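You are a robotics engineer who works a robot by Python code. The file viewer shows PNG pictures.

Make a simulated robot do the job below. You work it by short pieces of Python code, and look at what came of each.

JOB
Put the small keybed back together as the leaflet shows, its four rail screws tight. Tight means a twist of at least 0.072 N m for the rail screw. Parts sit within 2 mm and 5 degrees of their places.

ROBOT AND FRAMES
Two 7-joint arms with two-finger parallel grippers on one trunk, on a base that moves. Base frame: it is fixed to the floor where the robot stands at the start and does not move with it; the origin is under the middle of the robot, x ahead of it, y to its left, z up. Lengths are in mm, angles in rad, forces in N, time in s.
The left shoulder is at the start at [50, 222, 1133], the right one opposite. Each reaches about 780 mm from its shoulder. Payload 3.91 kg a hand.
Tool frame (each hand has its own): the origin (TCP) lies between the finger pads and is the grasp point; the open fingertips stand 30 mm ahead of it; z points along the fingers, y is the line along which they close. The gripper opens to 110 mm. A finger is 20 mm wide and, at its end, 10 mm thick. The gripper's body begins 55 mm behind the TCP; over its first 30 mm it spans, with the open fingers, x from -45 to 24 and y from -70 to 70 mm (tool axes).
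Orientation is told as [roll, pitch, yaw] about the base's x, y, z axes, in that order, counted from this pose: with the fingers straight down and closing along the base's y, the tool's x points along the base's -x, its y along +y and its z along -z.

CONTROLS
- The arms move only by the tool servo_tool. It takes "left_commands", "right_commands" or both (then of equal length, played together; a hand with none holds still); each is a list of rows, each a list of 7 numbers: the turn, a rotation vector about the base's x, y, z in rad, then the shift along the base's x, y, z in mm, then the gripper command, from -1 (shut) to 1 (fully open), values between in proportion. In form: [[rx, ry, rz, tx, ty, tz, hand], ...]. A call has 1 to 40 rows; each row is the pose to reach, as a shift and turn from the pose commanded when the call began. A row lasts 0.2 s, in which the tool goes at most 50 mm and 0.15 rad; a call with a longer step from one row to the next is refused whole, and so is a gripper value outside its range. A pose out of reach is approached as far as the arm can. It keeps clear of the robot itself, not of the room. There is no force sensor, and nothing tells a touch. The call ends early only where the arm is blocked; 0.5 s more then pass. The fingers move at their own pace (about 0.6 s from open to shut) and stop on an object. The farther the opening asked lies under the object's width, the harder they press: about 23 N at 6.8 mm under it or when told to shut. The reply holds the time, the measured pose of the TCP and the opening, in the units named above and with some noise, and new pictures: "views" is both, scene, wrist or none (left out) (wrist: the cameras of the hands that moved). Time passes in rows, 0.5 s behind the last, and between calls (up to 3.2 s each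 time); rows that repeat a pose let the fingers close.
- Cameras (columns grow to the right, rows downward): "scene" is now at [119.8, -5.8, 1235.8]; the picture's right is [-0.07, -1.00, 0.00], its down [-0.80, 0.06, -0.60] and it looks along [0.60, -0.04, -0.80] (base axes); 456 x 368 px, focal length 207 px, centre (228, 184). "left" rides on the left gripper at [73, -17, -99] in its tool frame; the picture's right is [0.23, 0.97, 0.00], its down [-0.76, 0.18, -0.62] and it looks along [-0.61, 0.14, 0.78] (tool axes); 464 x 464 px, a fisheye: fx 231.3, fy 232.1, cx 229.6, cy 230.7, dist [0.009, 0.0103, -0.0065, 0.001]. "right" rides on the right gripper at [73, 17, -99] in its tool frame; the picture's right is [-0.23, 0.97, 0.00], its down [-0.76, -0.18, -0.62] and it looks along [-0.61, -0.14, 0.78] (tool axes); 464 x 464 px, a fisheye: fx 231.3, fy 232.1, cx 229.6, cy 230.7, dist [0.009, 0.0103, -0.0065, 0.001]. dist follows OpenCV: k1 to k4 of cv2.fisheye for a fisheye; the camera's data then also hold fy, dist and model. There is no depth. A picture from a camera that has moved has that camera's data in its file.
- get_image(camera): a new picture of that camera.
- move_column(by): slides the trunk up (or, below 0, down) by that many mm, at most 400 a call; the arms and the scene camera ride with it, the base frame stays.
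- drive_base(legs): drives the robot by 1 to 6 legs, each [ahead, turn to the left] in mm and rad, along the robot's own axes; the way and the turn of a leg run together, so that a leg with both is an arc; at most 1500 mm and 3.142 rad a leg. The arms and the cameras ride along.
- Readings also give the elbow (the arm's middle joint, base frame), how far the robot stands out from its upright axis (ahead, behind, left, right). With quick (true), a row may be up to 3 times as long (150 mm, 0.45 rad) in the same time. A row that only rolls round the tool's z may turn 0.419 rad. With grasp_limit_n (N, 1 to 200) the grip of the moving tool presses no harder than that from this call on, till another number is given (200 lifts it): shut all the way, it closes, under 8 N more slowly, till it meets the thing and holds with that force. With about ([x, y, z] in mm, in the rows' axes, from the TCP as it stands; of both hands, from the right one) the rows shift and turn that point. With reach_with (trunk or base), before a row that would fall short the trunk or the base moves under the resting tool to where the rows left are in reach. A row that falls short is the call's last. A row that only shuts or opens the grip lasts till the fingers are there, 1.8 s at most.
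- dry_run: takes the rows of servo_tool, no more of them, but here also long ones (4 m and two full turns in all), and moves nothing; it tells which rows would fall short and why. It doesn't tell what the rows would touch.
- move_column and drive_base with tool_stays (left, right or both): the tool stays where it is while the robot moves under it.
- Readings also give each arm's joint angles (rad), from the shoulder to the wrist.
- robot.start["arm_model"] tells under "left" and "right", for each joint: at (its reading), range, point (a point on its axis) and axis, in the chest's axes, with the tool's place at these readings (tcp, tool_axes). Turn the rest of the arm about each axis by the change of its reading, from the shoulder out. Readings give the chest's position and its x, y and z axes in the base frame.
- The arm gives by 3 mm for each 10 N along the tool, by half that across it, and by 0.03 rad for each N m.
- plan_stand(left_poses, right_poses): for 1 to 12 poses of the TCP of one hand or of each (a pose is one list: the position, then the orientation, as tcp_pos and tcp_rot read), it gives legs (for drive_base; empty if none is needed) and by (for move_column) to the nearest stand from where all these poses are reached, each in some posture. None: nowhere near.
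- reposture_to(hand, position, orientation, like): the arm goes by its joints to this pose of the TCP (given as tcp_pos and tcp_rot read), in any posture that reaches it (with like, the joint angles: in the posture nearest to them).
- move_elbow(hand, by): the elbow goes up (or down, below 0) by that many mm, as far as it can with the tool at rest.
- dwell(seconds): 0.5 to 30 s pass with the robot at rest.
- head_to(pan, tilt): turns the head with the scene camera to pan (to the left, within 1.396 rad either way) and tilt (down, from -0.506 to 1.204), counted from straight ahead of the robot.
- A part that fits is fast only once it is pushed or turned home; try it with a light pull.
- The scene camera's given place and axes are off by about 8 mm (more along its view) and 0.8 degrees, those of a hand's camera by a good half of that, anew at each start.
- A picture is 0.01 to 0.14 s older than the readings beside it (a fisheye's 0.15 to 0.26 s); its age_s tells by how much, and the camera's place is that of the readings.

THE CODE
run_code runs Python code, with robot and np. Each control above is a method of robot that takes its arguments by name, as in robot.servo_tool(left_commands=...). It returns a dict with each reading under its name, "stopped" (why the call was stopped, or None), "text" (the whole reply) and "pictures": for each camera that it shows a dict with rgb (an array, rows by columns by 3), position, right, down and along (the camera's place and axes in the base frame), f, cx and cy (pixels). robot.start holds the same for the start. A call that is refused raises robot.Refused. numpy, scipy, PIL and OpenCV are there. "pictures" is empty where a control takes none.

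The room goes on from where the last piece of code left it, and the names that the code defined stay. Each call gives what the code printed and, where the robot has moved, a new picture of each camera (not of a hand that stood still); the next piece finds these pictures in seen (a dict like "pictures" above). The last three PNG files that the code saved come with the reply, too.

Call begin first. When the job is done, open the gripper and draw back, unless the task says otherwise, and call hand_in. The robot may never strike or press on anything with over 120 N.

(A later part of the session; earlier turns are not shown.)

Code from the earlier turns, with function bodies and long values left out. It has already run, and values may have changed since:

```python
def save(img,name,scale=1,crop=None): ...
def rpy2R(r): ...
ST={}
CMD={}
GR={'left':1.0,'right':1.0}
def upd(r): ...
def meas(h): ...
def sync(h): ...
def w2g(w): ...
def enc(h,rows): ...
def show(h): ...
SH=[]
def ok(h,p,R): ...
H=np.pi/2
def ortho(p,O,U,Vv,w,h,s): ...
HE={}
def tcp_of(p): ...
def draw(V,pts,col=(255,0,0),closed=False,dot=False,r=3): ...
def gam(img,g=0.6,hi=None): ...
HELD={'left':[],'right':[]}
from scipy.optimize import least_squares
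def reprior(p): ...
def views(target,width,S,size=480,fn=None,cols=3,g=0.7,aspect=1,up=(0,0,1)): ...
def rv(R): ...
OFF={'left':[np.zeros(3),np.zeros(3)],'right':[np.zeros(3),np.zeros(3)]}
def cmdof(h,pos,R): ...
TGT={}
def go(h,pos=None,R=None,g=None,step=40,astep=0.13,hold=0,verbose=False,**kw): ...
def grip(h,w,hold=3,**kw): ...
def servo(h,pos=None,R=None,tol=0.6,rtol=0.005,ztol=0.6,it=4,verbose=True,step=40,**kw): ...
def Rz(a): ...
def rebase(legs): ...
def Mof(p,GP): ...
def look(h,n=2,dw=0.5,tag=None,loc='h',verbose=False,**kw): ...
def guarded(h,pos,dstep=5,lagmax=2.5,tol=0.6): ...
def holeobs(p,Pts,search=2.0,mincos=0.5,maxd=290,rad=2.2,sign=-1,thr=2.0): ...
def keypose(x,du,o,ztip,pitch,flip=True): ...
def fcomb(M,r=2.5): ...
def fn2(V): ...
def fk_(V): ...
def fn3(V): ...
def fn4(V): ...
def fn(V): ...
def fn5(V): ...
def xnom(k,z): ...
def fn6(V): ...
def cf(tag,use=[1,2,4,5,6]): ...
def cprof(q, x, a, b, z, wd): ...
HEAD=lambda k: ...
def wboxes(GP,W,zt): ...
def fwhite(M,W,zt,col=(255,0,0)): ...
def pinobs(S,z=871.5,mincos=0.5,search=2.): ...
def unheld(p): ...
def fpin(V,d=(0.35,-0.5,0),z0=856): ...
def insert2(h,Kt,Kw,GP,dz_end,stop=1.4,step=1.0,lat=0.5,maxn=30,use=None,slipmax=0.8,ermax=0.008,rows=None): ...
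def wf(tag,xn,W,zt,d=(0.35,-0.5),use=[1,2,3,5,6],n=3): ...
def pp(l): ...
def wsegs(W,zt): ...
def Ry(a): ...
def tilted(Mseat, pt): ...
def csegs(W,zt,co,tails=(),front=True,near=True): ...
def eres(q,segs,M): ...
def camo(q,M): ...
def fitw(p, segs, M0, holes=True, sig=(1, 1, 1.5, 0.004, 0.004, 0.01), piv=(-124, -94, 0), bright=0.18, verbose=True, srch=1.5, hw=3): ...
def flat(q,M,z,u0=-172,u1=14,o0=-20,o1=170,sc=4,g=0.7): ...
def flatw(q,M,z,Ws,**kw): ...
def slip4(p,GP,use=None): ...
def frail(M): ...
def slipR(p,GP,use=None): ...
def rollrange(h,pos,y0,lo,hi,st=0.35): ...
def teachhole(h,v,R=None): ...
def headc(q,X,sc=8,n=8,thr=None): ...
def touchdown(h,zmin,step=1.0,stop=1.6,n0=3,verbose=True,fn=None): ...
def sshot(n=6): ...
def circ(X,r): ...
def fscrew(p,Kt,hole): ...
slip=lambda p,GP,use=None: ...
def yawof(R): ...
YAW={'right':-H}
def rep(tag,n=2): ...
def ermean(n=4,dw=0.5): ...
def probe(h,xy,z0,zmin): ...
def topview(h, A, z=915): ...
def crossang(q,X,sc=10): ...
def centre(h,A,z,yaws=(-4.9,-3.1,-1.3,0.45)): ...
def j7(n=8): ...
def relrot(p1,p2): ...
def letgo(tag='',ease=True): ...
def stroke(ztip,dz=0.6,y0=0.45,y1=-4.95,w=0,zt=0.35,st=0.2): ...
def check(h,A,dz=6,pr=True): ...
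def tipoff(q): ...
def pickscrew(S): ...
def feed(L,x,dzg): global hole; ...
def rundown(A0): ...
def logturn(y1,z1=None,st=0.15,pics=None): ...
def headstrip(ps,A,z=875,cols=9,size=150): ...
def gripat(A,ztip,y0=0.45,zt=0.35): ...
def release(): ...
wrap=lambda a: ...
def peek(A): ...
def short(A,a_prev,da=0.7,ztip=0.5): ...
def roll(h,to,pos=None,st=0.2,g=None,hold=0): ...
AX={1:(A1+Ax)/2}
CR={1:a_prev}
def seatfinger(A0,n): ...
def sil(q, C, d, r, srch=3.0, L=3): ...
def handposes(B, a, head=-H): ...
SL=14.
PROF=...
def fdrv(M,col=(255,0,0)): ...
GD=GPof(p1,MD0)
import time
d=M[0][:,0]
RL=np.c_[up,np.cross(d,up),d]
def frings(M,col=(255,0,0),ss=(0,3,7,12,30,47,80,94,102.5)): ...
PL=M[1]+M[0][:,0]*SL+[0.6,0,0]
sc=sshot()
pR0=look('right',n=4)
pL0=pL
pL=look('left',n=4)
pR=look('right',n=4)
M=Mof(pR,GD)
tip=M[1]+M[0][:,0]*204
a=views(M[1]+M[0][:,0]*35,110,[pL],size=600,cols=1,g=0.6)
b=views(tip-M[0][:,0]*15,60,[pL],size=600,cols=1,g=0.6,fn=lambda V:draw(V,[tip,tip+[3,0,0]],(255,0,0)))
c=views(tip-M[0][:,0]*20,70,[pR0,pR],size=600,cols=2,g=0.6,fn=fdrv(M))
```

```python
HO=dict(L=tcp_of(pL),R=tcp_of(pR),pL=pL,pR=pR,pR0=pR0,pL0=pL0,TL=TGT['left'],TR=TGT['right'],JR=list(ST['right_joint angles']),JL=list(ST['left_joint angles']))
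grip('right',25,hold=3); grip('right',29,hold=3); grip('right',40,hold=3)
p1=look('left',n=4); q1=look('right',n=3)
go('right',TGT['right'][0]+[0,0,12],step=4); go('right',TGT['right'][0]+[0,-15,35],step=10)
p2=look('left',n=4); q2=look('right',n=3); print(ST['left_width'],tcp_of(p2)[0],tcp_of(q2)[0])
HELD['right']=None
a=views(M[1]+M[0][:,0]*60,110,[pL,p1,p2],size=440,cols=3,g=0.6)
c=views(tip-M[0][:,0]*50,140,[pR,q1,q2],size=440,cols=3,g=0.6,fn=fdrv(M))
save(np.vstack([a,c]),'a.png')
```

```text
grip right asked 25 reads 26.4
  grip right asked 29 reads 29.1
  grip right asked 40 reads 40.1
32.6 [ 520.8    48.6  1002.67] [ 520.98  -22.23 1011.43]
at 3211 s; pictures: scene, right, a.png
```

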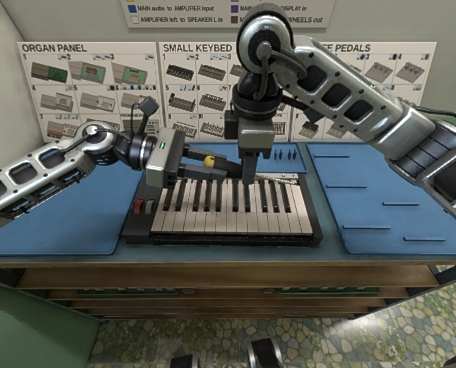

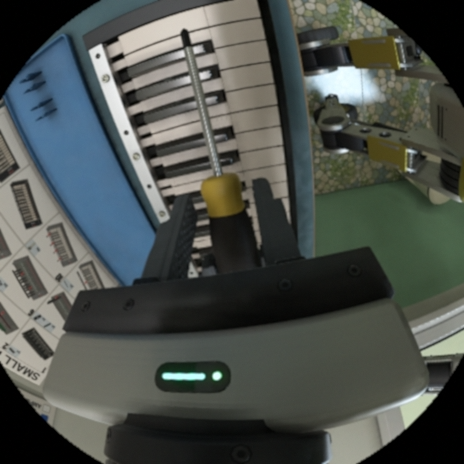

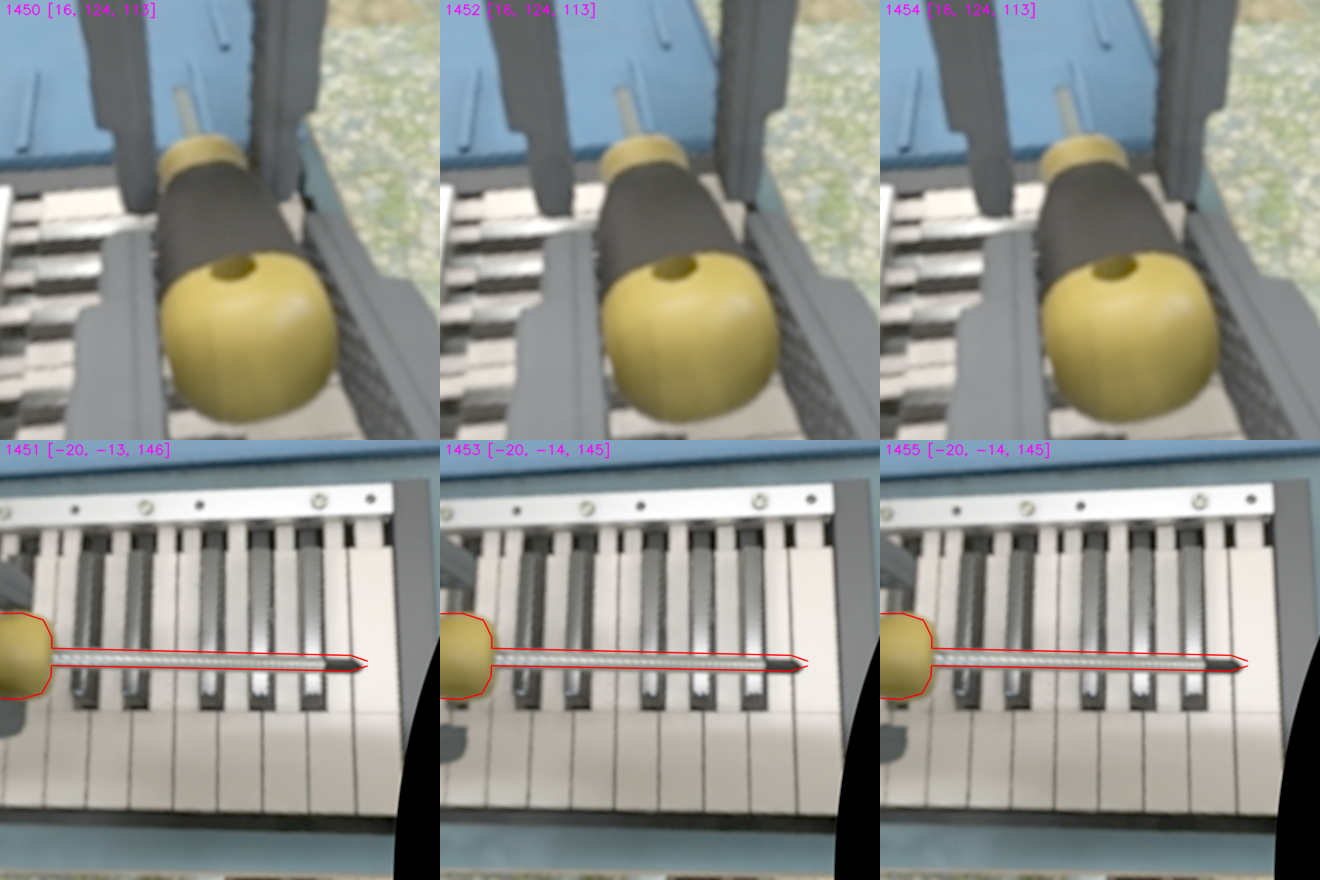

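```python
print(CMD['right'],TGT['right'])
print({k:ST[k] for k in ST if 'right' in k})
print(robot.dry_run(right_commands=[[0,0,0,0,0,10,w2g(40)]])['text'])
print(robot.dry_run(right_commands=[[0,0,0.05,0,0,10,w2g(40)]])['text'])
print(robot.dry_run(right_commands=[[0,0,0.1,0,0,40,w2g(40)]])['text'])
```

```text
(array([ 521.14,  -36.85, 1057.75]), array([[ 0.  , -1.  , -0.01],
       [-1.  , -0.  ,  0.02],
       [-0.02,  0.01, -1.  ]])) (array([ 520.62,  -39.08, 1062.44]), array([[ 0.  , -1.  , -0.  ],
       [-1.  , -0.  ,  0.02],
       [-0.02,  0.  , -1.  ]]))
{'right_tcp_pos': [520.7, -22.2, 1010.7], 'right_tcp_rot': [0.006, -0.025, 1.578], 'right_width': 40.1, 'right_joint angles': [1.187, 0.459, -0.986, 1.897, -1.784, 2.026, 3.026], 'right_elbow': [470.8, -281.6, 1072.9], "right joints allow a turn about the tool's z of": [0.0, -5.934], 'right hand out of reach, approached as far as the arm can': 'row 1 (row 1: joint 6, 7 at its end (1 is at the shoulder); short by 10.0 mm and 0.0 rad)'}
right hand would fall short: row 1 (row 1: joint 6, 7 at its end (1 is at the shoulder); short by 10.0 mm and 0.0 rad; another posture of the arm reaches the last pose; with reach_with the robot looks for a place from which the rows are in reach)
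every row is in reach
every row is in reach
at 3211 s; pictures: scene
```

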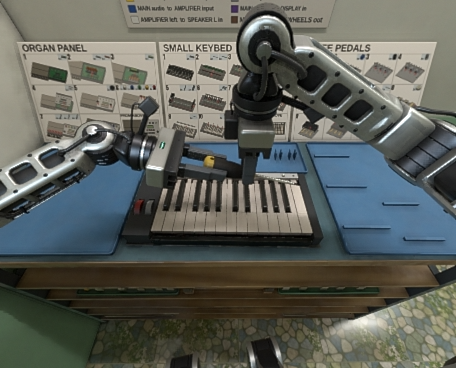

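```python
def play(h,rows,verbose=True,**kw):
    r=None
    for i in range(0,len(rows),40):
        ch=rows[i:i+40]
        r=upd(robot.servo_tool(**{h+'_commands':enc(h,ch)},**kw))
        GR[h]=ch[-1][2]
        sh=[v for k,v in r.items() if 'out of reach' in k]
        if sh and not r['stopped']: r['stopped']='short: '+str(sh)
        if r['stopped']:
            print('STOPPED',r['stopped']); sync(h); break
        CMD[h]=(ch[-1][0],ch[-1][1])
    if verbose: show(h)
    return r
h='right'; sync('right'); OFF['right']=[np.zeros(3),np.zeros(3)]; TGT['right']=meas('right')
grip('right',50,hold=3)
p0,R0=TGT['right']
go('right',p0+[0,0,8],Rz(0.06)@R0); print(ST['right_tcp_pos'],ST['right_joint angles'])
go('right',p0+[0,-3,25],Rz(0.14)@R0,step=8); print(ST['right_tcp_pos'],ST['right_joint angles'])
go('right',p0+[0,-15,55],Rz(0.25)@R0,step=15); print(ST['right_tcp_pos'],ST['right_joint angles'])
q2=look('right',n=3); p2=look('left',n=3)
```

```text
grip right asked 50 reads 49.7
[521.4, -21.8, 1020.4] [1.232, 0.469, -1.011, 1.892, -1.742, 2.012, 2.985]
[520.4, -25.7, 1037.7] [1.319, 0.501, -1.061, 1.89, -1.658, 1.981, 2.916]
[522.5, -39.7, 1067.2] [1.459, 0.557, -1.114, 1.881, -1.525, 1.958, 2.808]
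Traceback (most recent call last):
  File "code232", line 20, in <module>
    q2=look('right',n=3); p2=look('left',n=3)
  File "code89", line 43, in look
    return _look(h,n,dw,tag,loc,verbose,**kw)
  File "code68", line 6, in look
    p['chest']=dict(CHEST); p['wfk']=CHEST.get('w',1); reprior(p); p['mask']=mkmask(p)
                                                                             ~~~~~~^^^
  File "code31", line 23, in mkmask
    for b in HELD[h]: maskpts(m,q,b)
             ~~~~^^^
TypeError: 'NoneType' object is not iterable
at 3215 s; pictures: scene, right
```

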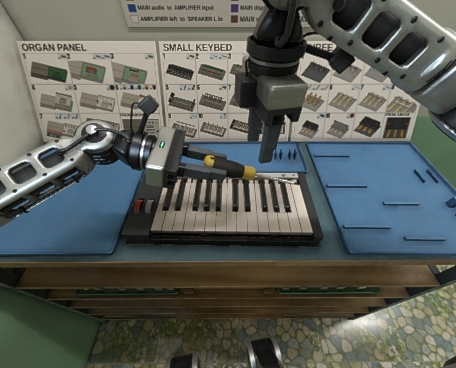

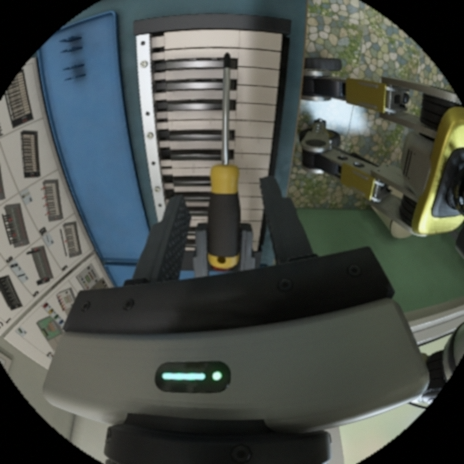

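```python
HELD['right']=[]
q2=look('right',n=4); p2=look('left',n=3)
go('right',[520,-80,1070],[0,0,-4.2]); 
go('right',[520,-120,1070],[0,0,-3.7]); 
go('right',[510,-135,1060],[0,0,-np.pi]); q3=look('right',n=4)
go('right',[470,-130,1050],[0,0,-np.pi]); q4=look('right',n=4)
YAW['right']=-np.pi
save(views(tip-M[0][:,0]*50,140,[q2,q3,q4],size=440,cols=3,g=0.6,fn=fdrv(M)),'a.png')
```

```text
at 3224 s; pictures: scene, right, a.png
```

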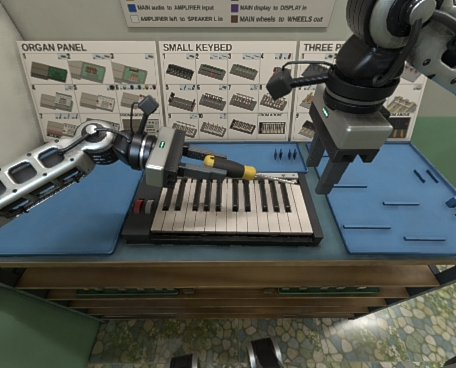

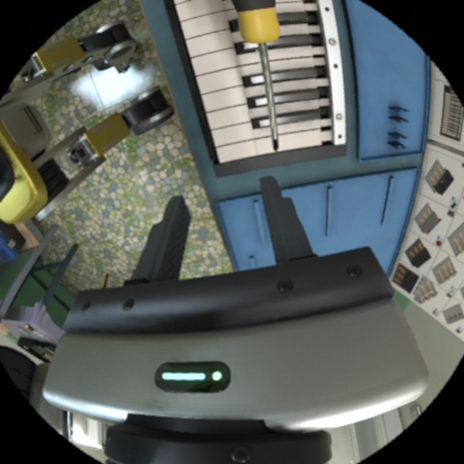

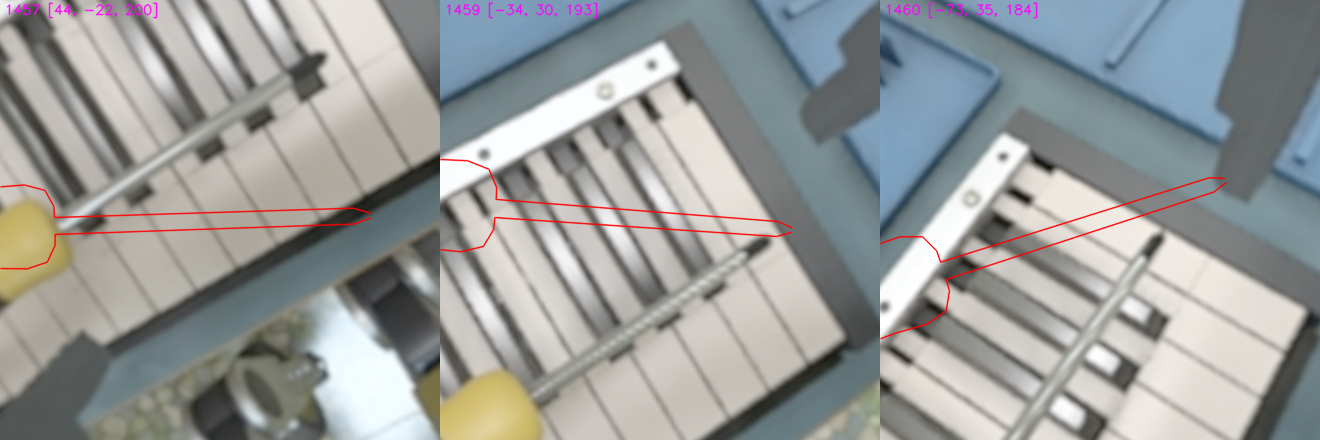

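```python
print(R0); print(ST['right_tcp_pos'],ST['right_tcp_rot'],ST['right_joint angles'])
R0=np.diag([-1.,1,-1])
for hh in('left','right'): print(hh,rv(meas(hh)[1]@CMD[hh][1].T),meas(hh)[0]-CMD[hh][0])
for q in(q2,q3,q4,p2): reprior(q); print(tcp_of(q)[0])
save(views(tip-M[0][:,0]*50,140,[q2,q3,q4],size=440,cols=3,g=0.6,fn=fdrv(M)),'a.png')
```

```text
[[ 0.01 -1.   -0.01]
 [-1.   -0.01  0.02]
 [-0.02  0.01 -1.  ]]
[470.3, -129.4, 1051.0] [0.006, -0.021, -1.571] [1.335, 0.871, -0.997, 2.229, -1.456, 1.995, -0.059]
left [ 0. -0. -0.] [ 0.06 -1.99 -0.58]
right [ 0.    0.   -0.01] [0.3 0.6 1. ]
[ 521.81  -38.8  1067.59]
[ 510.31 -134.93 1060.51]
[ 470.93 -130.24 1051.22]
[ 520.64   48.13 1002.6 ]
at 3224 s; pictures: a.png
```

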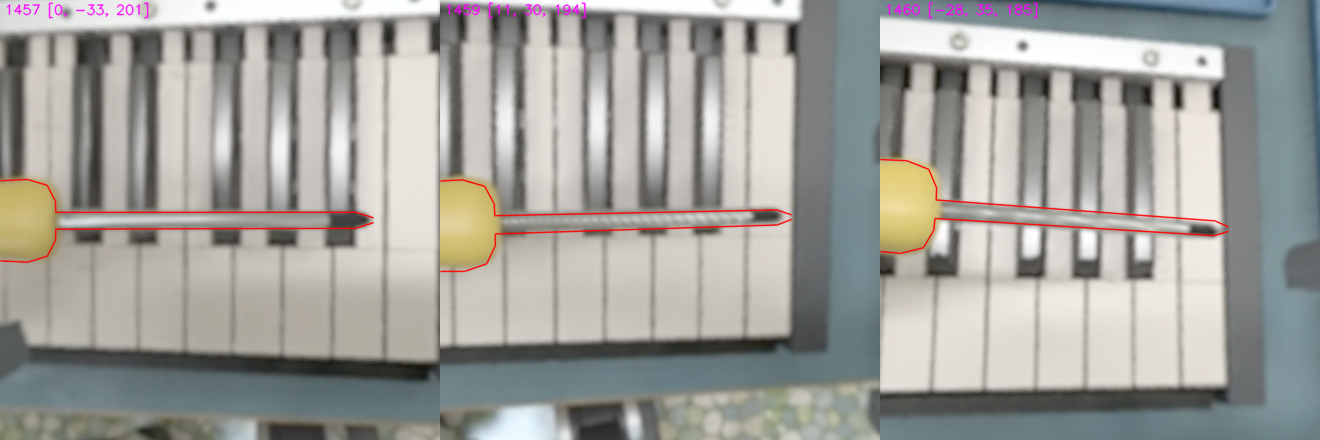

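```python
sync('right'); OFF['right']=[np.zeros(3),np.zeros(3)]; TGT['right']=meas('right'); YAW['right']=-H
go('right',[450,-200,1060],[0,0,-H]); go('right',[450,-380,1030],[0,0,-H])
h='left'; HELD['left']=[]
go('left',[520,70,1120],RL,step=25); print(ST['left_joint angles'])
go('left',[520,100,1120],[0,0,H],step=25,astep=0.1); YAW['left']=H
print(ST['left_tcp_pos'],ST['left_joint angles'],ST['left_elbow'],ST["left joints allow a turn about the tool's z of"],ST['left_width'])
for k in AX:
    print(k,[ok('left',[*AX[k],1063],[0,0,yy])[0] for yy in(0.5,H,2.5,3.5,4.5)], ok('left',[*AX[k],1090],[0,0,H])[0])
```

```text
[1.194, 0.689, -1.058, 1.785, -0.833, 0.939, -0.951]
[519.7, 101.5, 1119.2] [1.904, 0.316, -1.522, 1.574, -1.248, 1.717, -0.454] [375.0, 349.3, 1263.0] [2.443, -4.014] 32.6
1 [True, True, True, True, True] True
2 [True, True, True, True, True] True
3 [True, True, True, True, True] True
4 [False, False, False, False, False] False
at 3232 s; pictures: scene, right, left
```

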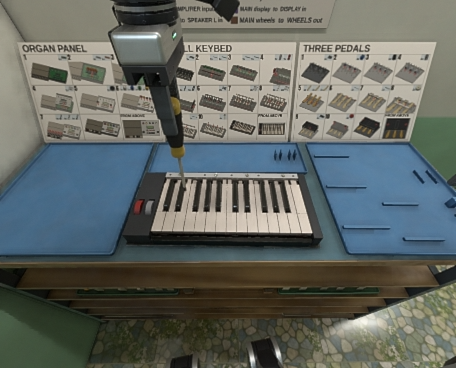

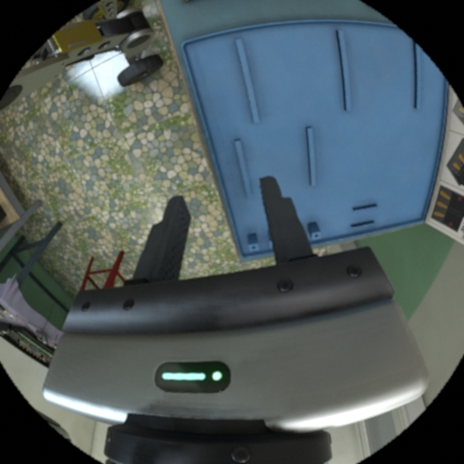

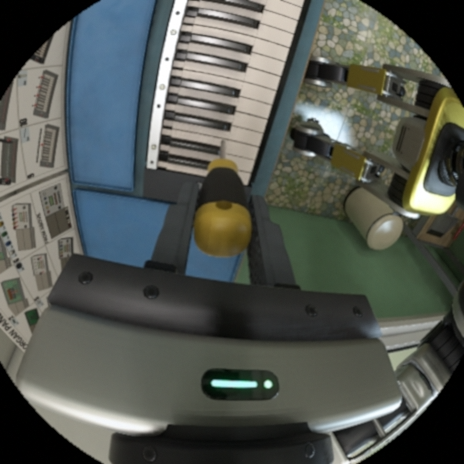

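```python
rebase([[0,-0.32]])
upd(robot.head_to(pan=0.15,tilt=0.85))
print(ST['left_tcp_pos'],ST['left_tcp_rot'],ST['right_tcp_pos'],ST['right_tcp_rot'])
for k in AX:
    print(k,[ok('left',[*AX[k],1063],[0,0,yy])[0] for yy in(0.5,H,2.5,3.5)], ok('left',[*AX[k],1090],[0,0,H])[0])
def obs(S,az=H,el=0.62,dist=170):
    z=np.array([np.cos(az)*np.cos(el),np.sin(az)*np.cos(el),-np.sin(el)]); x=np.array([np.sin(az),-np.cos(az),0]); R=np.c_[x,np.cross(z,x),z]
    return np.array(S,float)-z*dist-R@HE['right'][0],R
for k in AX:
    P_,R_=obs([*AX[k],875]); print(k,P_.round(0),ok('right',P_,R_))
```

```text
None [109.0, -0.7, -0.159] [112.1, -0.2, 1165.3] [0.9883, -0.1527, 0.0] [479.0, 293.0, 354.0, 575.0]
[529.3, -36.7, 1120.0] [0.001, 0.004, 1.243] [307.7, -470.4, 1030.5] [0.001, -0.003, -1.895]
1 [True, True, True, True] True
2 [True, True, True, True] True
3 [True, True, True, True] True
4 [True, True, True, True] True
1 [546. 103. 931.] (True, 'every row is in reach')
2 [545.   7. 931.] (True, 'every row is in reach')
3 [544. -78. 931.] (True, 'every row is in reach')
4 [ 544. -174.  931.] (True, 'every row is in reach')
at 3235 s; pictures: scene, right, left
```

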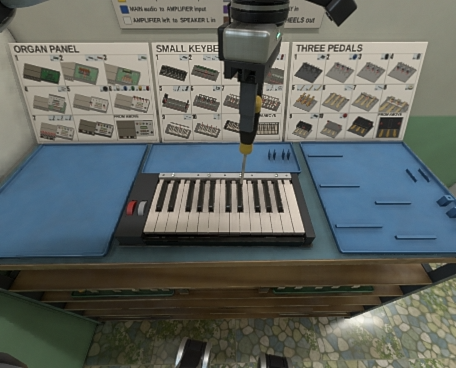

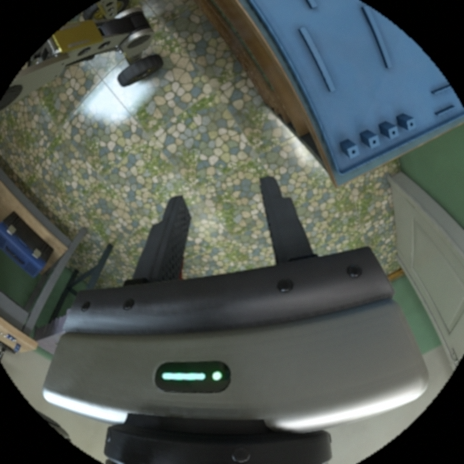

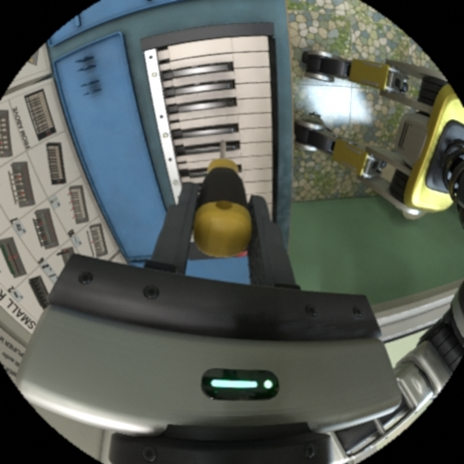

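```python
YAW['left']=H; go('left',[540,150,1120],[0,0,H]); go('left',[560,340,1120],[0,0,H])
h='right'; go('right',[430,-330,1000],[0,0,-2.5],g=w2g(12)); go('right',[520,-190,950],[0,0,-np.pi]); YAW['right']=-np.pi
TV={}
for k in(4,3,2,1):
    q=topview('right',AX[k],914); c=crossang(q,[*AX[k],876]); TV[k]=[q]; print(k,c[0].round(2),round(c[1],3),round(c[2],1),'was',AX[k],CR[k]); go('right',TGT['right'][0]+[0,0,10])
save(np.hstack([gam(ortho(TV[k][0],[AX[k][0]+10,AX[k][1]+10,876],[0,-1,0],[-1,0,0],20,20,16),1.0) for k in(1,2,3,4)]),'a.png')
```

```text
4 [ 619.7 -132. ] -0.475 17.8 was [ 620.1 -132.1] -0.4768872602374164
3 [620.47 -36.28] -0.183 18.5 was [620.27 -36.08] -0.17828766554153616
2 [621.05  47.67] -0.056 18.3 was [620.85  48.07] -0.05223408229277176
STOPPED short: ['row 3 (row 3: joint 2 at its end (1 is at the shoulder); short by 8.0 mm and 0.0 rad)']
Traceback (most recent call last):
  File "code237", line 5, in <module>
    q=topview('right',AX[k],914); c=crossang(q,[*AX[k],876]); TV[k]=[q]; print(k,c[0].round(2),round(c[1],3),round(c[2],1),'was',AX[k],CR[k]); go('right',TGT['right'][0]+[0,0,10])
  File "code193", line 14, in topview
    R=rpy2R([0,0,y]); c=R@HE[h][0]; roll(h,y,[A[0]-c[0],A[1]-c[1],z+8],st=0.15); go(h,[A[0]-c[0],A[1]-c[1],z],step=4); return look(h,n=5,dw=0.6)
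                                    ~~~~^^^^^^^^^^^^^^^^^^^^^^^^^^^^^^^^^^^^^^^
  File "code215", line 7, in roll
    if r['stopped']: raise RuntimeError(r['stopped'])
                     ^^^^^^^^^^^^^^^^^^^^^^^^^^^^^^^^
RuntimeError: short: ['row 3 (row 3: joint 2 at its end (1 is at the shoulder); short by 8.0 mm and 0.0 rad)']
at 3252 s; pictures: scene, right, left
```

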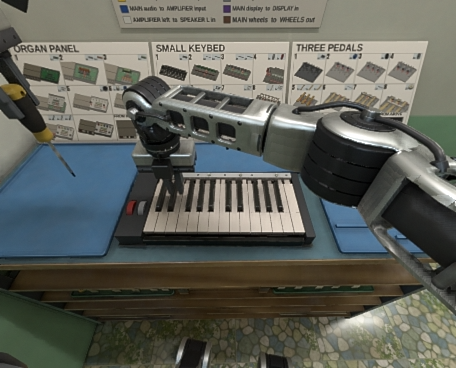

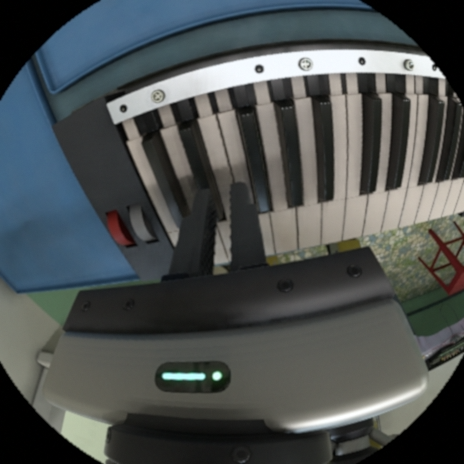

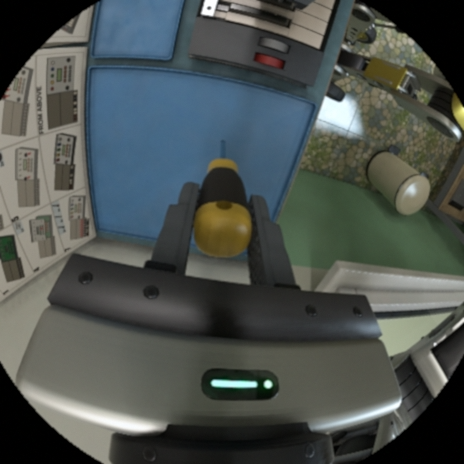

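```python
TGT['right']=meas('right'); q=look('right',n=5); c=crossang(q,[*AX[1],876]); TV[1]=[q]; print(1,c,AX[1],CR[1])
for k in AX: c=crossang(TV[k][0],[*AX[k],876]); AX[k]=c[0]; CR[k]=c[1]
save(np.hstack([gam(ortho(TV[k][0],[AX[k][0]+10,AX[k][1]+10,876],[0,-1,0],[-1,0,0],20,20,16),1.0) for k in(1,2,3,4)]),'a.png')
go('right',[540,40,960],[0,0,-np.pi]); P_,R_=obs([*AX[3],875]); go('right',P_+[0,0,30],[0,0,-np.pi]); go('right',P_+[0,0,25],R_); go('right',P_+[0,0,5],R_,step=10)
print(ST['right_joint angles'],ST['right_elbow'])
go('left',[600,120,1115],[0,0,H]); go('left',[*AX[3],1115],[0,0,H],step=25); go('left',[*AX[3],1092],step=8)
qa=look('right',n=4); pa=look('left',n=4)
save(views([*AX[3],890],70,[qa,pa],size=600,cols=2,g=0.7),'b.png')
```

```text
1 (array([621.41, 143.11]), np.float64(0.4428418671088433), np.float64(8.629224210360327)) [621.41 144.11] 0.4676121290951754
[0.955, 0.583, -1.094, 1.607, -1.306, 1.086, 0.557] [318.1, -407.3, 1022.8]
at 3263 s; pictures: scene, right, left, a.png, b.png
```

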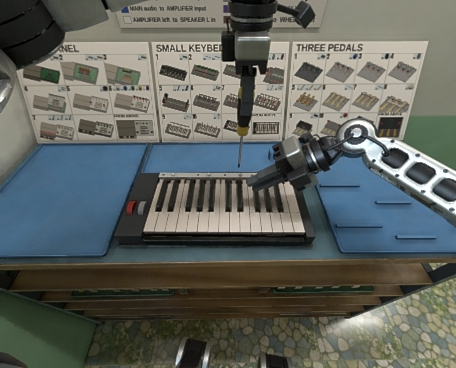

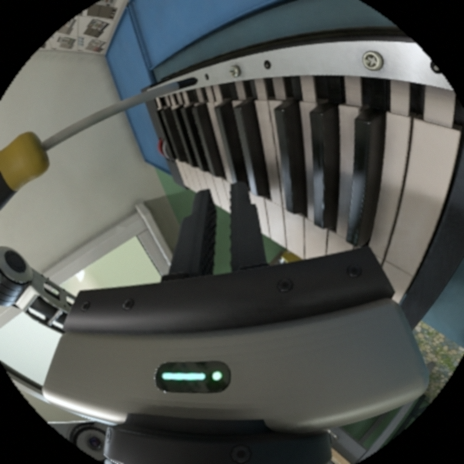

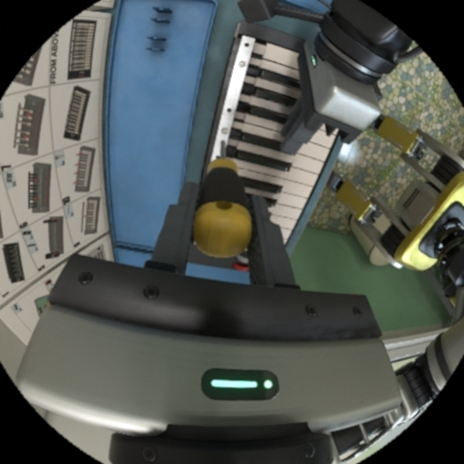

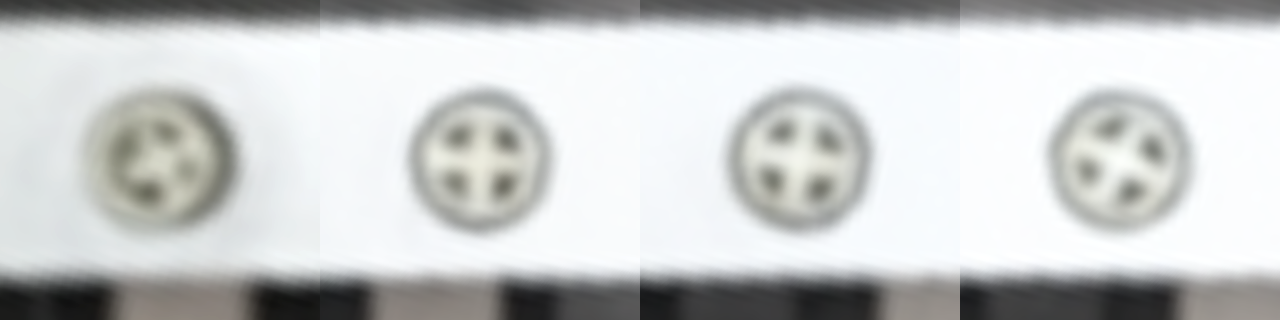

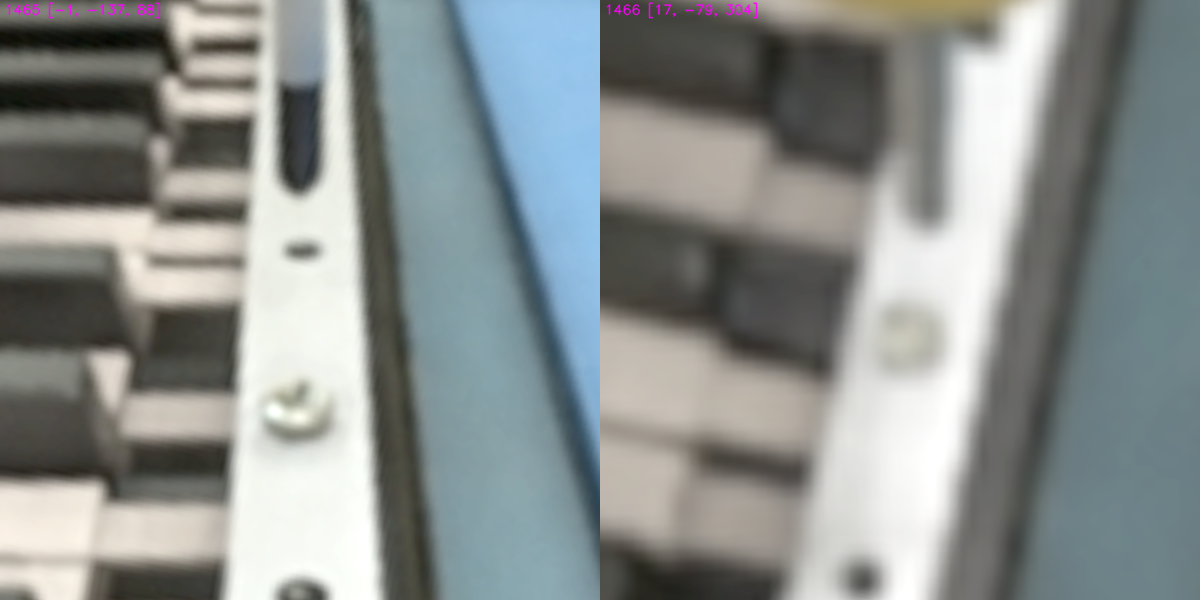

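```python
AX[1]=np.array([621.5,143.8]); CR[1]=0.468
h='left'; CAL=[]
for yy in(H,2.35,np.pi,3.9,3*H,np.pi,H,0.8,0.1):
    roll('left',yy,st=0.25); pl=look('left',n=2,dw=0.6); qr=look('right',n=3,dw=0); CAL.append((yy,pl,qr))
def fitdrv(CAL,x0=np.array([-5,0,-3,0,0.])):
    x=x0.copy()
    for it in range(3):
        A=[];b=[]
        for yy,pl,qr in CAL:
            t,R=tcp_of(pl)
            for z in(184,172,160,140,120,100):
                w=(z-100)/80; Xt=np.array([*(x[:2]*w+x[2:4]*(1-w)),z]); C=t+R@Xt+[x[4],0,0]
                s=sil(qr,C,R[:,2],2.6,srch=2.4 if it else 2.5)
                if s is None: continue
                n=s[2]; nt=n@R; A.append([nt[0]*w,nt[1]*w,nt[0]*(1-w),nt[1]*(1-w),n[0]]); b.append(s[0])
        A=np.array(A);b=np.array(b); s=least_squares(lambda v:A@v-b,np.zeros(5),loss='soft_l1',f_scale=0.3); x+=s.x; print(x.round(2),np.median(abs(s.fun)).round(2),len(b))
    return x
xd=fitdrv(CAL)
def tipat(z): w=(z-100)/80; return np.array([*(xd[:2]*w+xd[2:4]*(1-w)),z])
ims=[]
for yy,pl,qr in CAL[:5]+CAL[-1:]:
    t,R=tcp_of(pl); C=t+R@tipat(190)+[xd[4],0,0]
    def f(V):
        for z in(170,180,190): c=t+R@tipat(z)+[xd[4],0,0]; draw(V,[c+[-4,0,0],c+[4,0,0]],(255,0,0))
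        draw(V,[t+R@tipat(150)+[xd[4],0,0],t+R@tipat(200)+[xd[4],0,0]],(255,0,0))
    ims.append(views(C+[0,0,8],20,[qr],size=230,cols=1,fn=f,aspect=0.5))
save(np.hstack(ims),'a.png'); print(tipat(190),tipat(0))
```

```text
[-6.29  0.04 -3.51  0.41 -0.38] 0.18 54
[-6.51  0.17 -3.44  0.37 -0.44] 0.17 54
[-6.53  0.25 -3.44  0.36 -0.44] 0.2 54
[ -6.91   0.23 190.  ] [0.43 0.49 0.  ]
at 3279 s; pictures: scene, left, a.png
```

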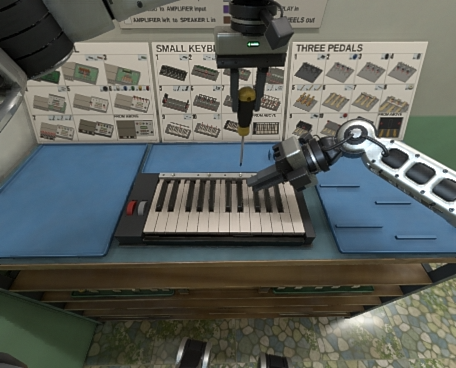

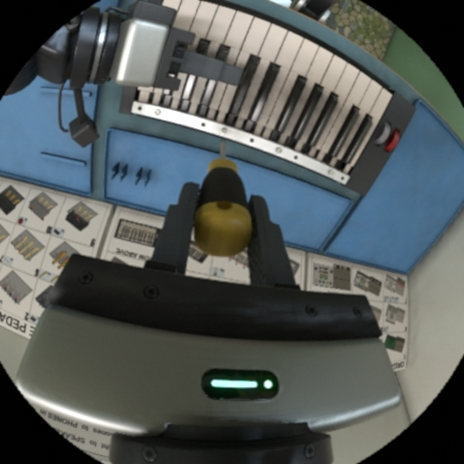

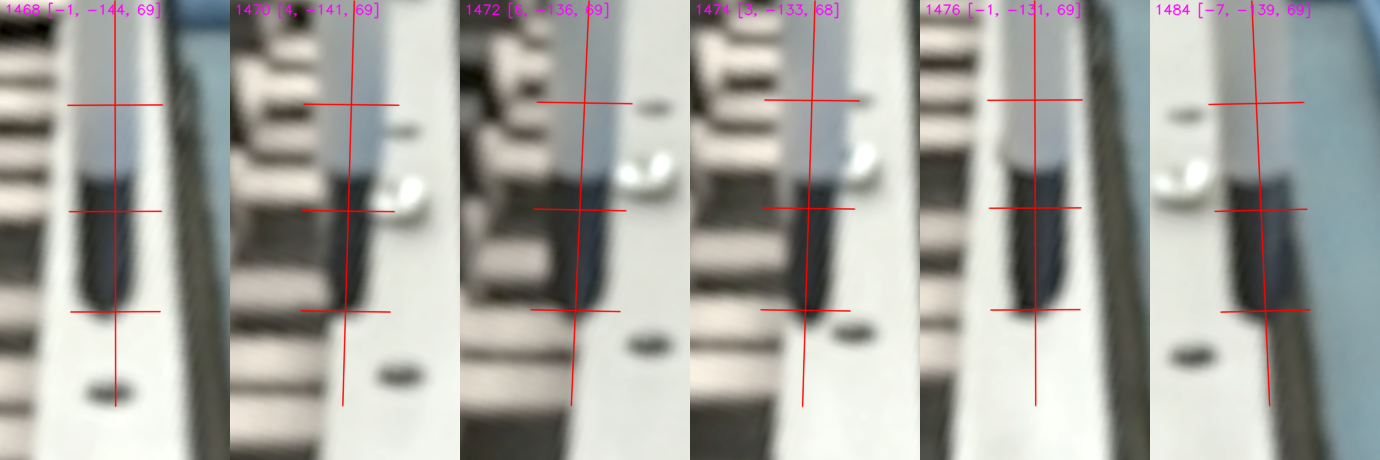

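```python
qr=look('right',n=8); X=[*AX[4],875]
def f(V):
    for k in range(4):
        a=CR[4]+k*H; draw(V,[np.array(X)+r*np.array([np.cos(a),np.sin(a),0]) for r in(4.2,6)],(255,0,0))
save(views(X,14,[qr,TV[4][0]],size=600,cols=2,g=1.3,fn=f),'a.png')
```

```text
at 3280 s; pictures: scene, a.png
```

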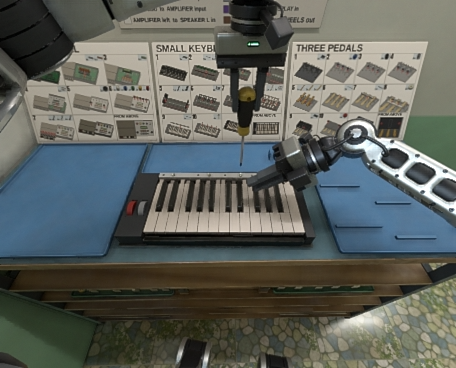

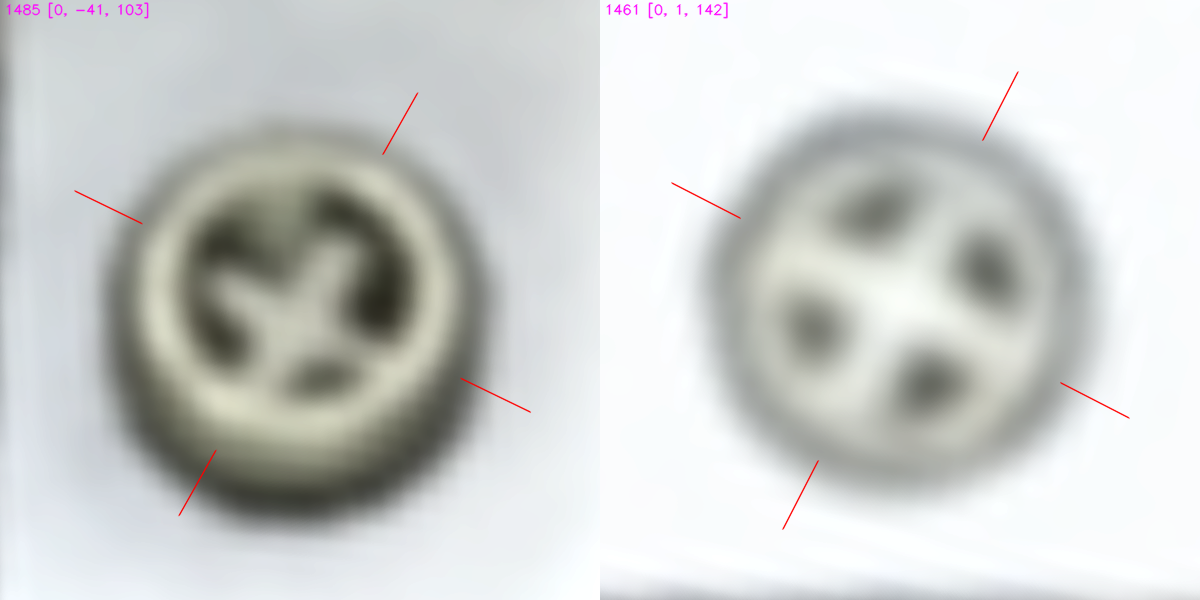

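```python
TIP=tipat(190.3); dz_=tipat(190)-tipat(0); dz_/=np.linalg.norm(dz_); dx_=np.cross([0,1,0],dz_); dx_/=np.linalg.norm(dx_); RTD=np.c_[dx_,np.cross(dz_,dx_),dz_]
def dpose(T,psi): R=rpy2R([0,0,psi])@RTD.T; return np.array(T,float)-R@TIP,R
DR=dict(T=None,psi=None)
def dgo(T=None,psi=None,step=10,st=0.2,hold=0,**kw):
    T=DR['T'] if T is None else np.array(T,float); psi=DR['psi'] if psi is None else psi
    n=max(1,int(np.ceil(max(np.linalg.norm(T-DR['T'])/step,abs(psi-DR['psi'])/st)-1e-9))); rows=[]
    for i in range(1,n+1):
        P_,R_=dpose(DR['T']+(T-DR['T'])*i/n,DR['psi']+(psi-DR['psi'])*i/n); c,Cq=cmdof('left',P_,R_); rows.append((c,Cq,GR['left']))
    r=play('left',rows+[rows[-1]]*hold,False,**kw); DR['T']=T; DR['psi']=psi; TGT['left']=(P_,R_)
    if r['stopped']: raise RuntimeError(r['stopped'])
def dstate(p):
    t,R=tcp_of(p); return t+R@TIP,t-TGT['left'][0],rv(R@TGT['left'][1].T)*1000
roll('left',3*H+CR[3],st=0.3); OFF['left']=[np.zeros(3),np.zeros(3)]
DR['psi']=3*H+CR[3]; DR['T']=np.array([*AX[3],895.]); go('left',*dpose(DR['T'],DR['psi']),step=5)
print(ST["left joints allow a turn about the tool's z of"])
L=[]; t0=time.time()
for i in range(22):
    dgo(psi=DR['psi']-0.003*(i>3)); p=look('left',n=1,dw=0.5); T_,e,er=dstate(p); er2=rv(meas('left')[1]@TGT['left'][1].T)*1000
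    print('%.4f'%DR['psi'],e.round(2),er.round(1),er2.round(1),'abs %.1f'%((DR['psi']-4.5)*1000+er[2]),ST['left_joint angles'][-1])
print(time.time()-t0)
```

```text
[5.411, -0.524]
4.5290 [ 0.45  0.86 -2.17] [ 2.3  1.3 -2.4] [ 1.8  2.1 -1.7] abs 26.6 2.494
4.5290 [ 0.47  0.86 -2.17] [ 2.2  1.3 -2.4] [ 1.8  2.1 -1.7] abs 26.6 2.494
4.5290 [ 0.47  0.86 -2.17] [ 2.2  1.3 -2.4] [ 1.8  2.1 -1.7] abs 26.6 2.494
4.5290 [ 0.47  0.86 -2.17] [ 2.3  1.3 -2.4] [ 1.8  2.1 -1.7] abs 26.6 2.494
4.5260 [ 0.47  0.86 -2.17] [2.3 1.3 0.6] [1.8 2.1 1.3] abs 26.6 2.494
4.5230 [ 0.47  0.86 -2.17] [2.2 1.3 3.6] [1.8 2.1 4.3] abs 26.6 2.494
4.5200 [-0.02  0.94 -1.42] [ 2.   0.5 -2.1] [ 1.4  0.1 -1.8] abs 17.9 2.487
4.5170 [-0.05  0.91 -1.46] [2.  0.6 1.3] [1.4 0.1 1.2] abs 18.3 2.489
4.5140 [-0.31  0.87 -1.65] [2.1 0.8 4.3] [1.4 0.1 4.2] abs 18.3 2.489
4.5110 [-0.39  1.11 -1.78] [ 2.   0.5 -0.9] [1.4 0.1 0.2] abs 10.1 2.48
4.5080 [ 0.23 -0.32 -0.7 ] [2.2 0.2 2.3] [1.4 0.1 3.2] abs 10.3 2.478
4.5050 [ 0.21 -0.33 -0.7 ] [2.2 0.2 5.3] [1.4 0.1 6.2] abs 10.2 2.478
4.5020 [-0.   -0.19 -0.89] [ 2.2  0.6 -0.7] [ 2.6  0.8 -0.8] abs 1.3 2.471
4.4990 [ 0.03 -0.14 -0.85] [2.1 0.5 2.4] [2.6 0.8 2.2] abs 1.4 2.471
4.4960 [ 0.03 -0.17 -0.85] [2.2 0.5 5.3] [2.6 0.8 5.2] abs 1.3 2.471
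4.4930 [ 0.28  0.02 -1.46] [ 1.6  1.5 -0.6] [-0.1  2.4  0.2] abs -7.6 2.463
4.4900 [ 0.11 -0.02 -1.42] [1.3 1.9 2.5] [-0.1  2.4  3.2] abs -7.5 2.463
4.4870 [ 0.14  0.21 -0.28] [1.3 1.2 5.8] [-0.1  2.4  6.2] abs -7.2 2.461
4.4840 [ 0.33  0.08 -0.9 ] [ 1.7  0.5 -0.3] [1.7 1.  0.2] abs -16.3 2.454
4.4810 [ 0.39  0.13 -0.86] [1.6 0.4 2.8] [1.7 1.  3.2] abs -16.2 2.454
4.4780 [ 0.25 -0.03 -1.52] [ 1.6  1.8 -2.9] [ 0.9  2.2 -2.7] abs -24.9 2.445
4.4750 [ 0.27  0.53 -1.35] [ 1.9  1.3 -0.1] [0.9 2.2 0.3] abs -25.1 2.445
34.26114320755005
at 3303 s; pictures: scene, left
```

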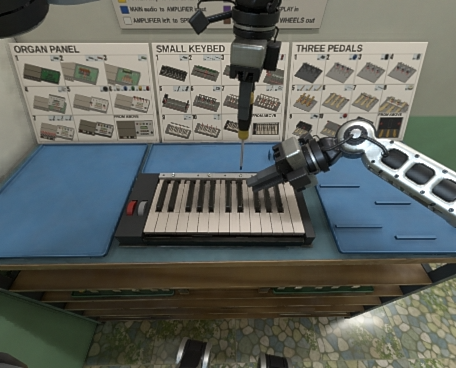

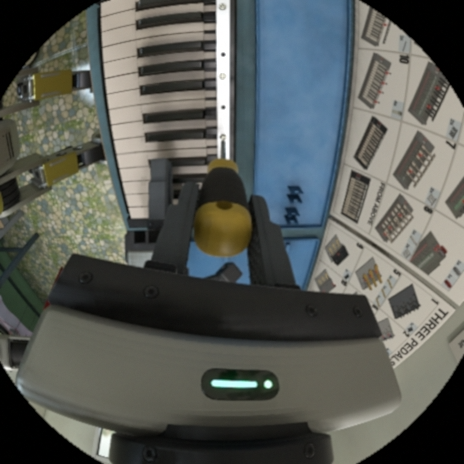

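```python
LAT=np.radians(0.5)
def snap(psi,ph=4.517): return ph+round((psi-ph)/LAT)*LAT
def fast(h='left',dw=0.5):
    p=look(h,n=1,dw=dw); SH[-1]['rgb']=SH[-1]['rgb']; return p
psi0=snap(3*H+CR[3]); dgo(psi=psi0+0.1); BL=[]; t0=time.time()
for i in range(20):
    dgo(psi=psi0-i*12*LAT); p=look('left',n=1,dw=0.5); T_,e,er=dstate(p); BL.append([DR['psi'],*er,*e,*(T_-DR['T'])])
    print('%.4f'%DR['psi'],e.round(2),er.round(1),(T_-DR['T']).round(1))
BL=np.array(BL); print(time.time()-t0)
```

```text
4.5257 [ 0.7   0.28 -1.2 ] [ 2.3  0.5 -2.4] [ 0.6  0.7 -1.2]
4.4210 [ 0.62  1.02 -1.84] [ 2.2  0.7 -3.3] [ 0.5  1.4 -1.8]
4.3163 [ 0.62  0.85 -2.07] [ 3.2  0.2 -2.5] [ 0.6  1.4 -2.1]
4.2116 [ 0.69  0.66 -1.37] [ 2.4 -0.8 -1.4] [ 0.8  1.1 -1.4]
4.1068 [ 0.59  0.36 -1.39] [ 2.8 -0.4 -1. ] [ 0.7  0.9 -1.4]
4.0021 [ 0.57  0.49 -1.41] [ 3.3 -0.4  0.4] [ 0.7  1.1 -1.4]
3.8974 [ 0.9   1.03 -1.05] [ 2.4 -1.3 -0.1] [ 1.1  1.5 -1. ]
3.7927 [ 0.79  1.11 -1.6 ] [ 2.5 -0.7  0.5] [ 0.9  1.6 -1.6]
3.6880 [ 0.78  0.95 -1.25] [ 2.8 -1.6  0.2] [ 1.1  1.5 -1.3]
3.5832 [ 1.22  0.95 -1.34] [ 2.6 -1.3  1.6] [ 1.5  1.4 -1.3]
3.4785 [ 1.04  0.85 -1.37] [ 1.8 -1.5  0.7] [ 1.3  1.2 -1.4]
3.3738 [ 0.95  0.64 -2.07] [ 1.9 -2.3  0.2] [ 1.4  1.  -2.1]
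3.2691 [ 0.14  1.01 -2.08] [ 1.  -2.3  1.6] [ 0.6  1.2 -2.1]
3.1644 [ 0.17  0.45 -2.13] [ 1.  -3.9  3.1] [ 0.9  0.7 -2.1]
3.0597 [ 0.36  0.23 -2.37] [ 0.9 -3.6  2.2] [ 1.1  0.4 -2.4]
2.9549 [ 0.36  0.45 -1.96] [ 0.9 -2.7  3.3] [ 0.9  0.6 -2. ]
2.8502 [ 0.74  0.86 -1.85] [ 0.8 -3.4  3.3] [ 1.4  1.  -1.8]
2.7455 [ 1.25  1.28 -1.42] [-0.1 -3.8  4.1] [ 2.   1.3 -1.4]
2.6408 [ 1.31  1.12 -1.69] [-0.9 -4.   4.3] [ 2.1  0.9 -1.7]
2.5361 [ 0.84 -0.36 -1.33] [-1.3 -4.1  0.2] [ 1.6 -0.6 -1.3]
36.07460260391235
at 3325 s; pictures: scene, left
```

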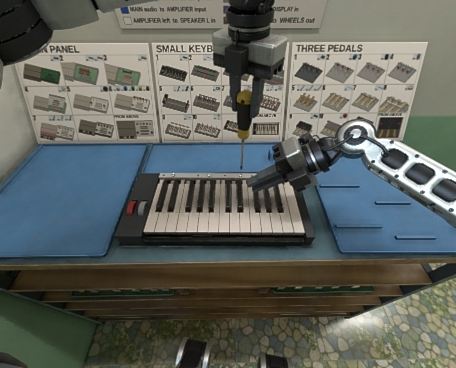

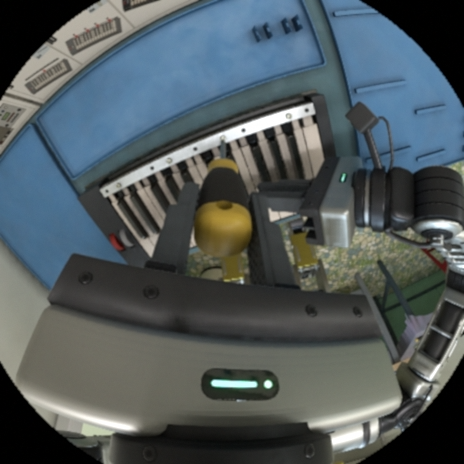

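```python
def dview(k,pl,qr,extra=()):
    X=np.array([*AX[k],875.3]); T_=dstate(pl)[0]; t,R=tcp_of(pl)
    def f(V):
        draw(V,[X+4*np.array([np.cos(a),np.sin(a),0]) for a in np.linspace(0,6.29,40)],(0,200,0)); draw(V,[T_,T_-R@dz_*3],(255,0,0))
    return np.hstack([views(X+[0,0,4],24,[qr],size=440,cols=1,g=0.8),views(X+[0,0,4],24,[qr],size=440,cols=1,g=0.8,fn=f),views(X,36,[pl],size=440,cols=1,g=1.2,fn=f)])
def dservo(tol=0.55,it=3,z=True):
    for i in range(it+1):
        p=look('left',n=1,dw=0.6); e=dstate(p)[0]-DR['T']
        if not z: e[2]=0
        if (np.abs(e)<[tol,tol,0.8]).all() or i==it: break
        OFF['left'][0]=OFF['left'][0]-e*np.where(np.abs(e)>tol,1,0.4); dgo()
    print('  tip',dstate(p)[0].round(2),'err',e.round(2),dstate(p)[2].round(1)); return p
k=3; OFF['left'][0]=np.array([-0.6,-1.0,1.5])
dgo(psi=psi0+0.1,st=0.3); dgo(psi=psi0); dgo([*AX[k],884],step=4); dservo(); dgo([*AX[k],878.5],step=2); dservo()
pl=look('left',n=5); qr=look('right',n=5,dw=0); save(dview(k,pl,qr),'a.png')
```

```text
tip [620.72 -36.1  883.78] err [ 0.25  0.18 -0.22] [ 3.5 -1.9  3. ]
  tip [620.42 -36.22 878.45] err [-0.05  0.06 -0.05] [ 2.2 -1.6  3.4]
at 3334 s; pictures: scene, left, a.png
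```

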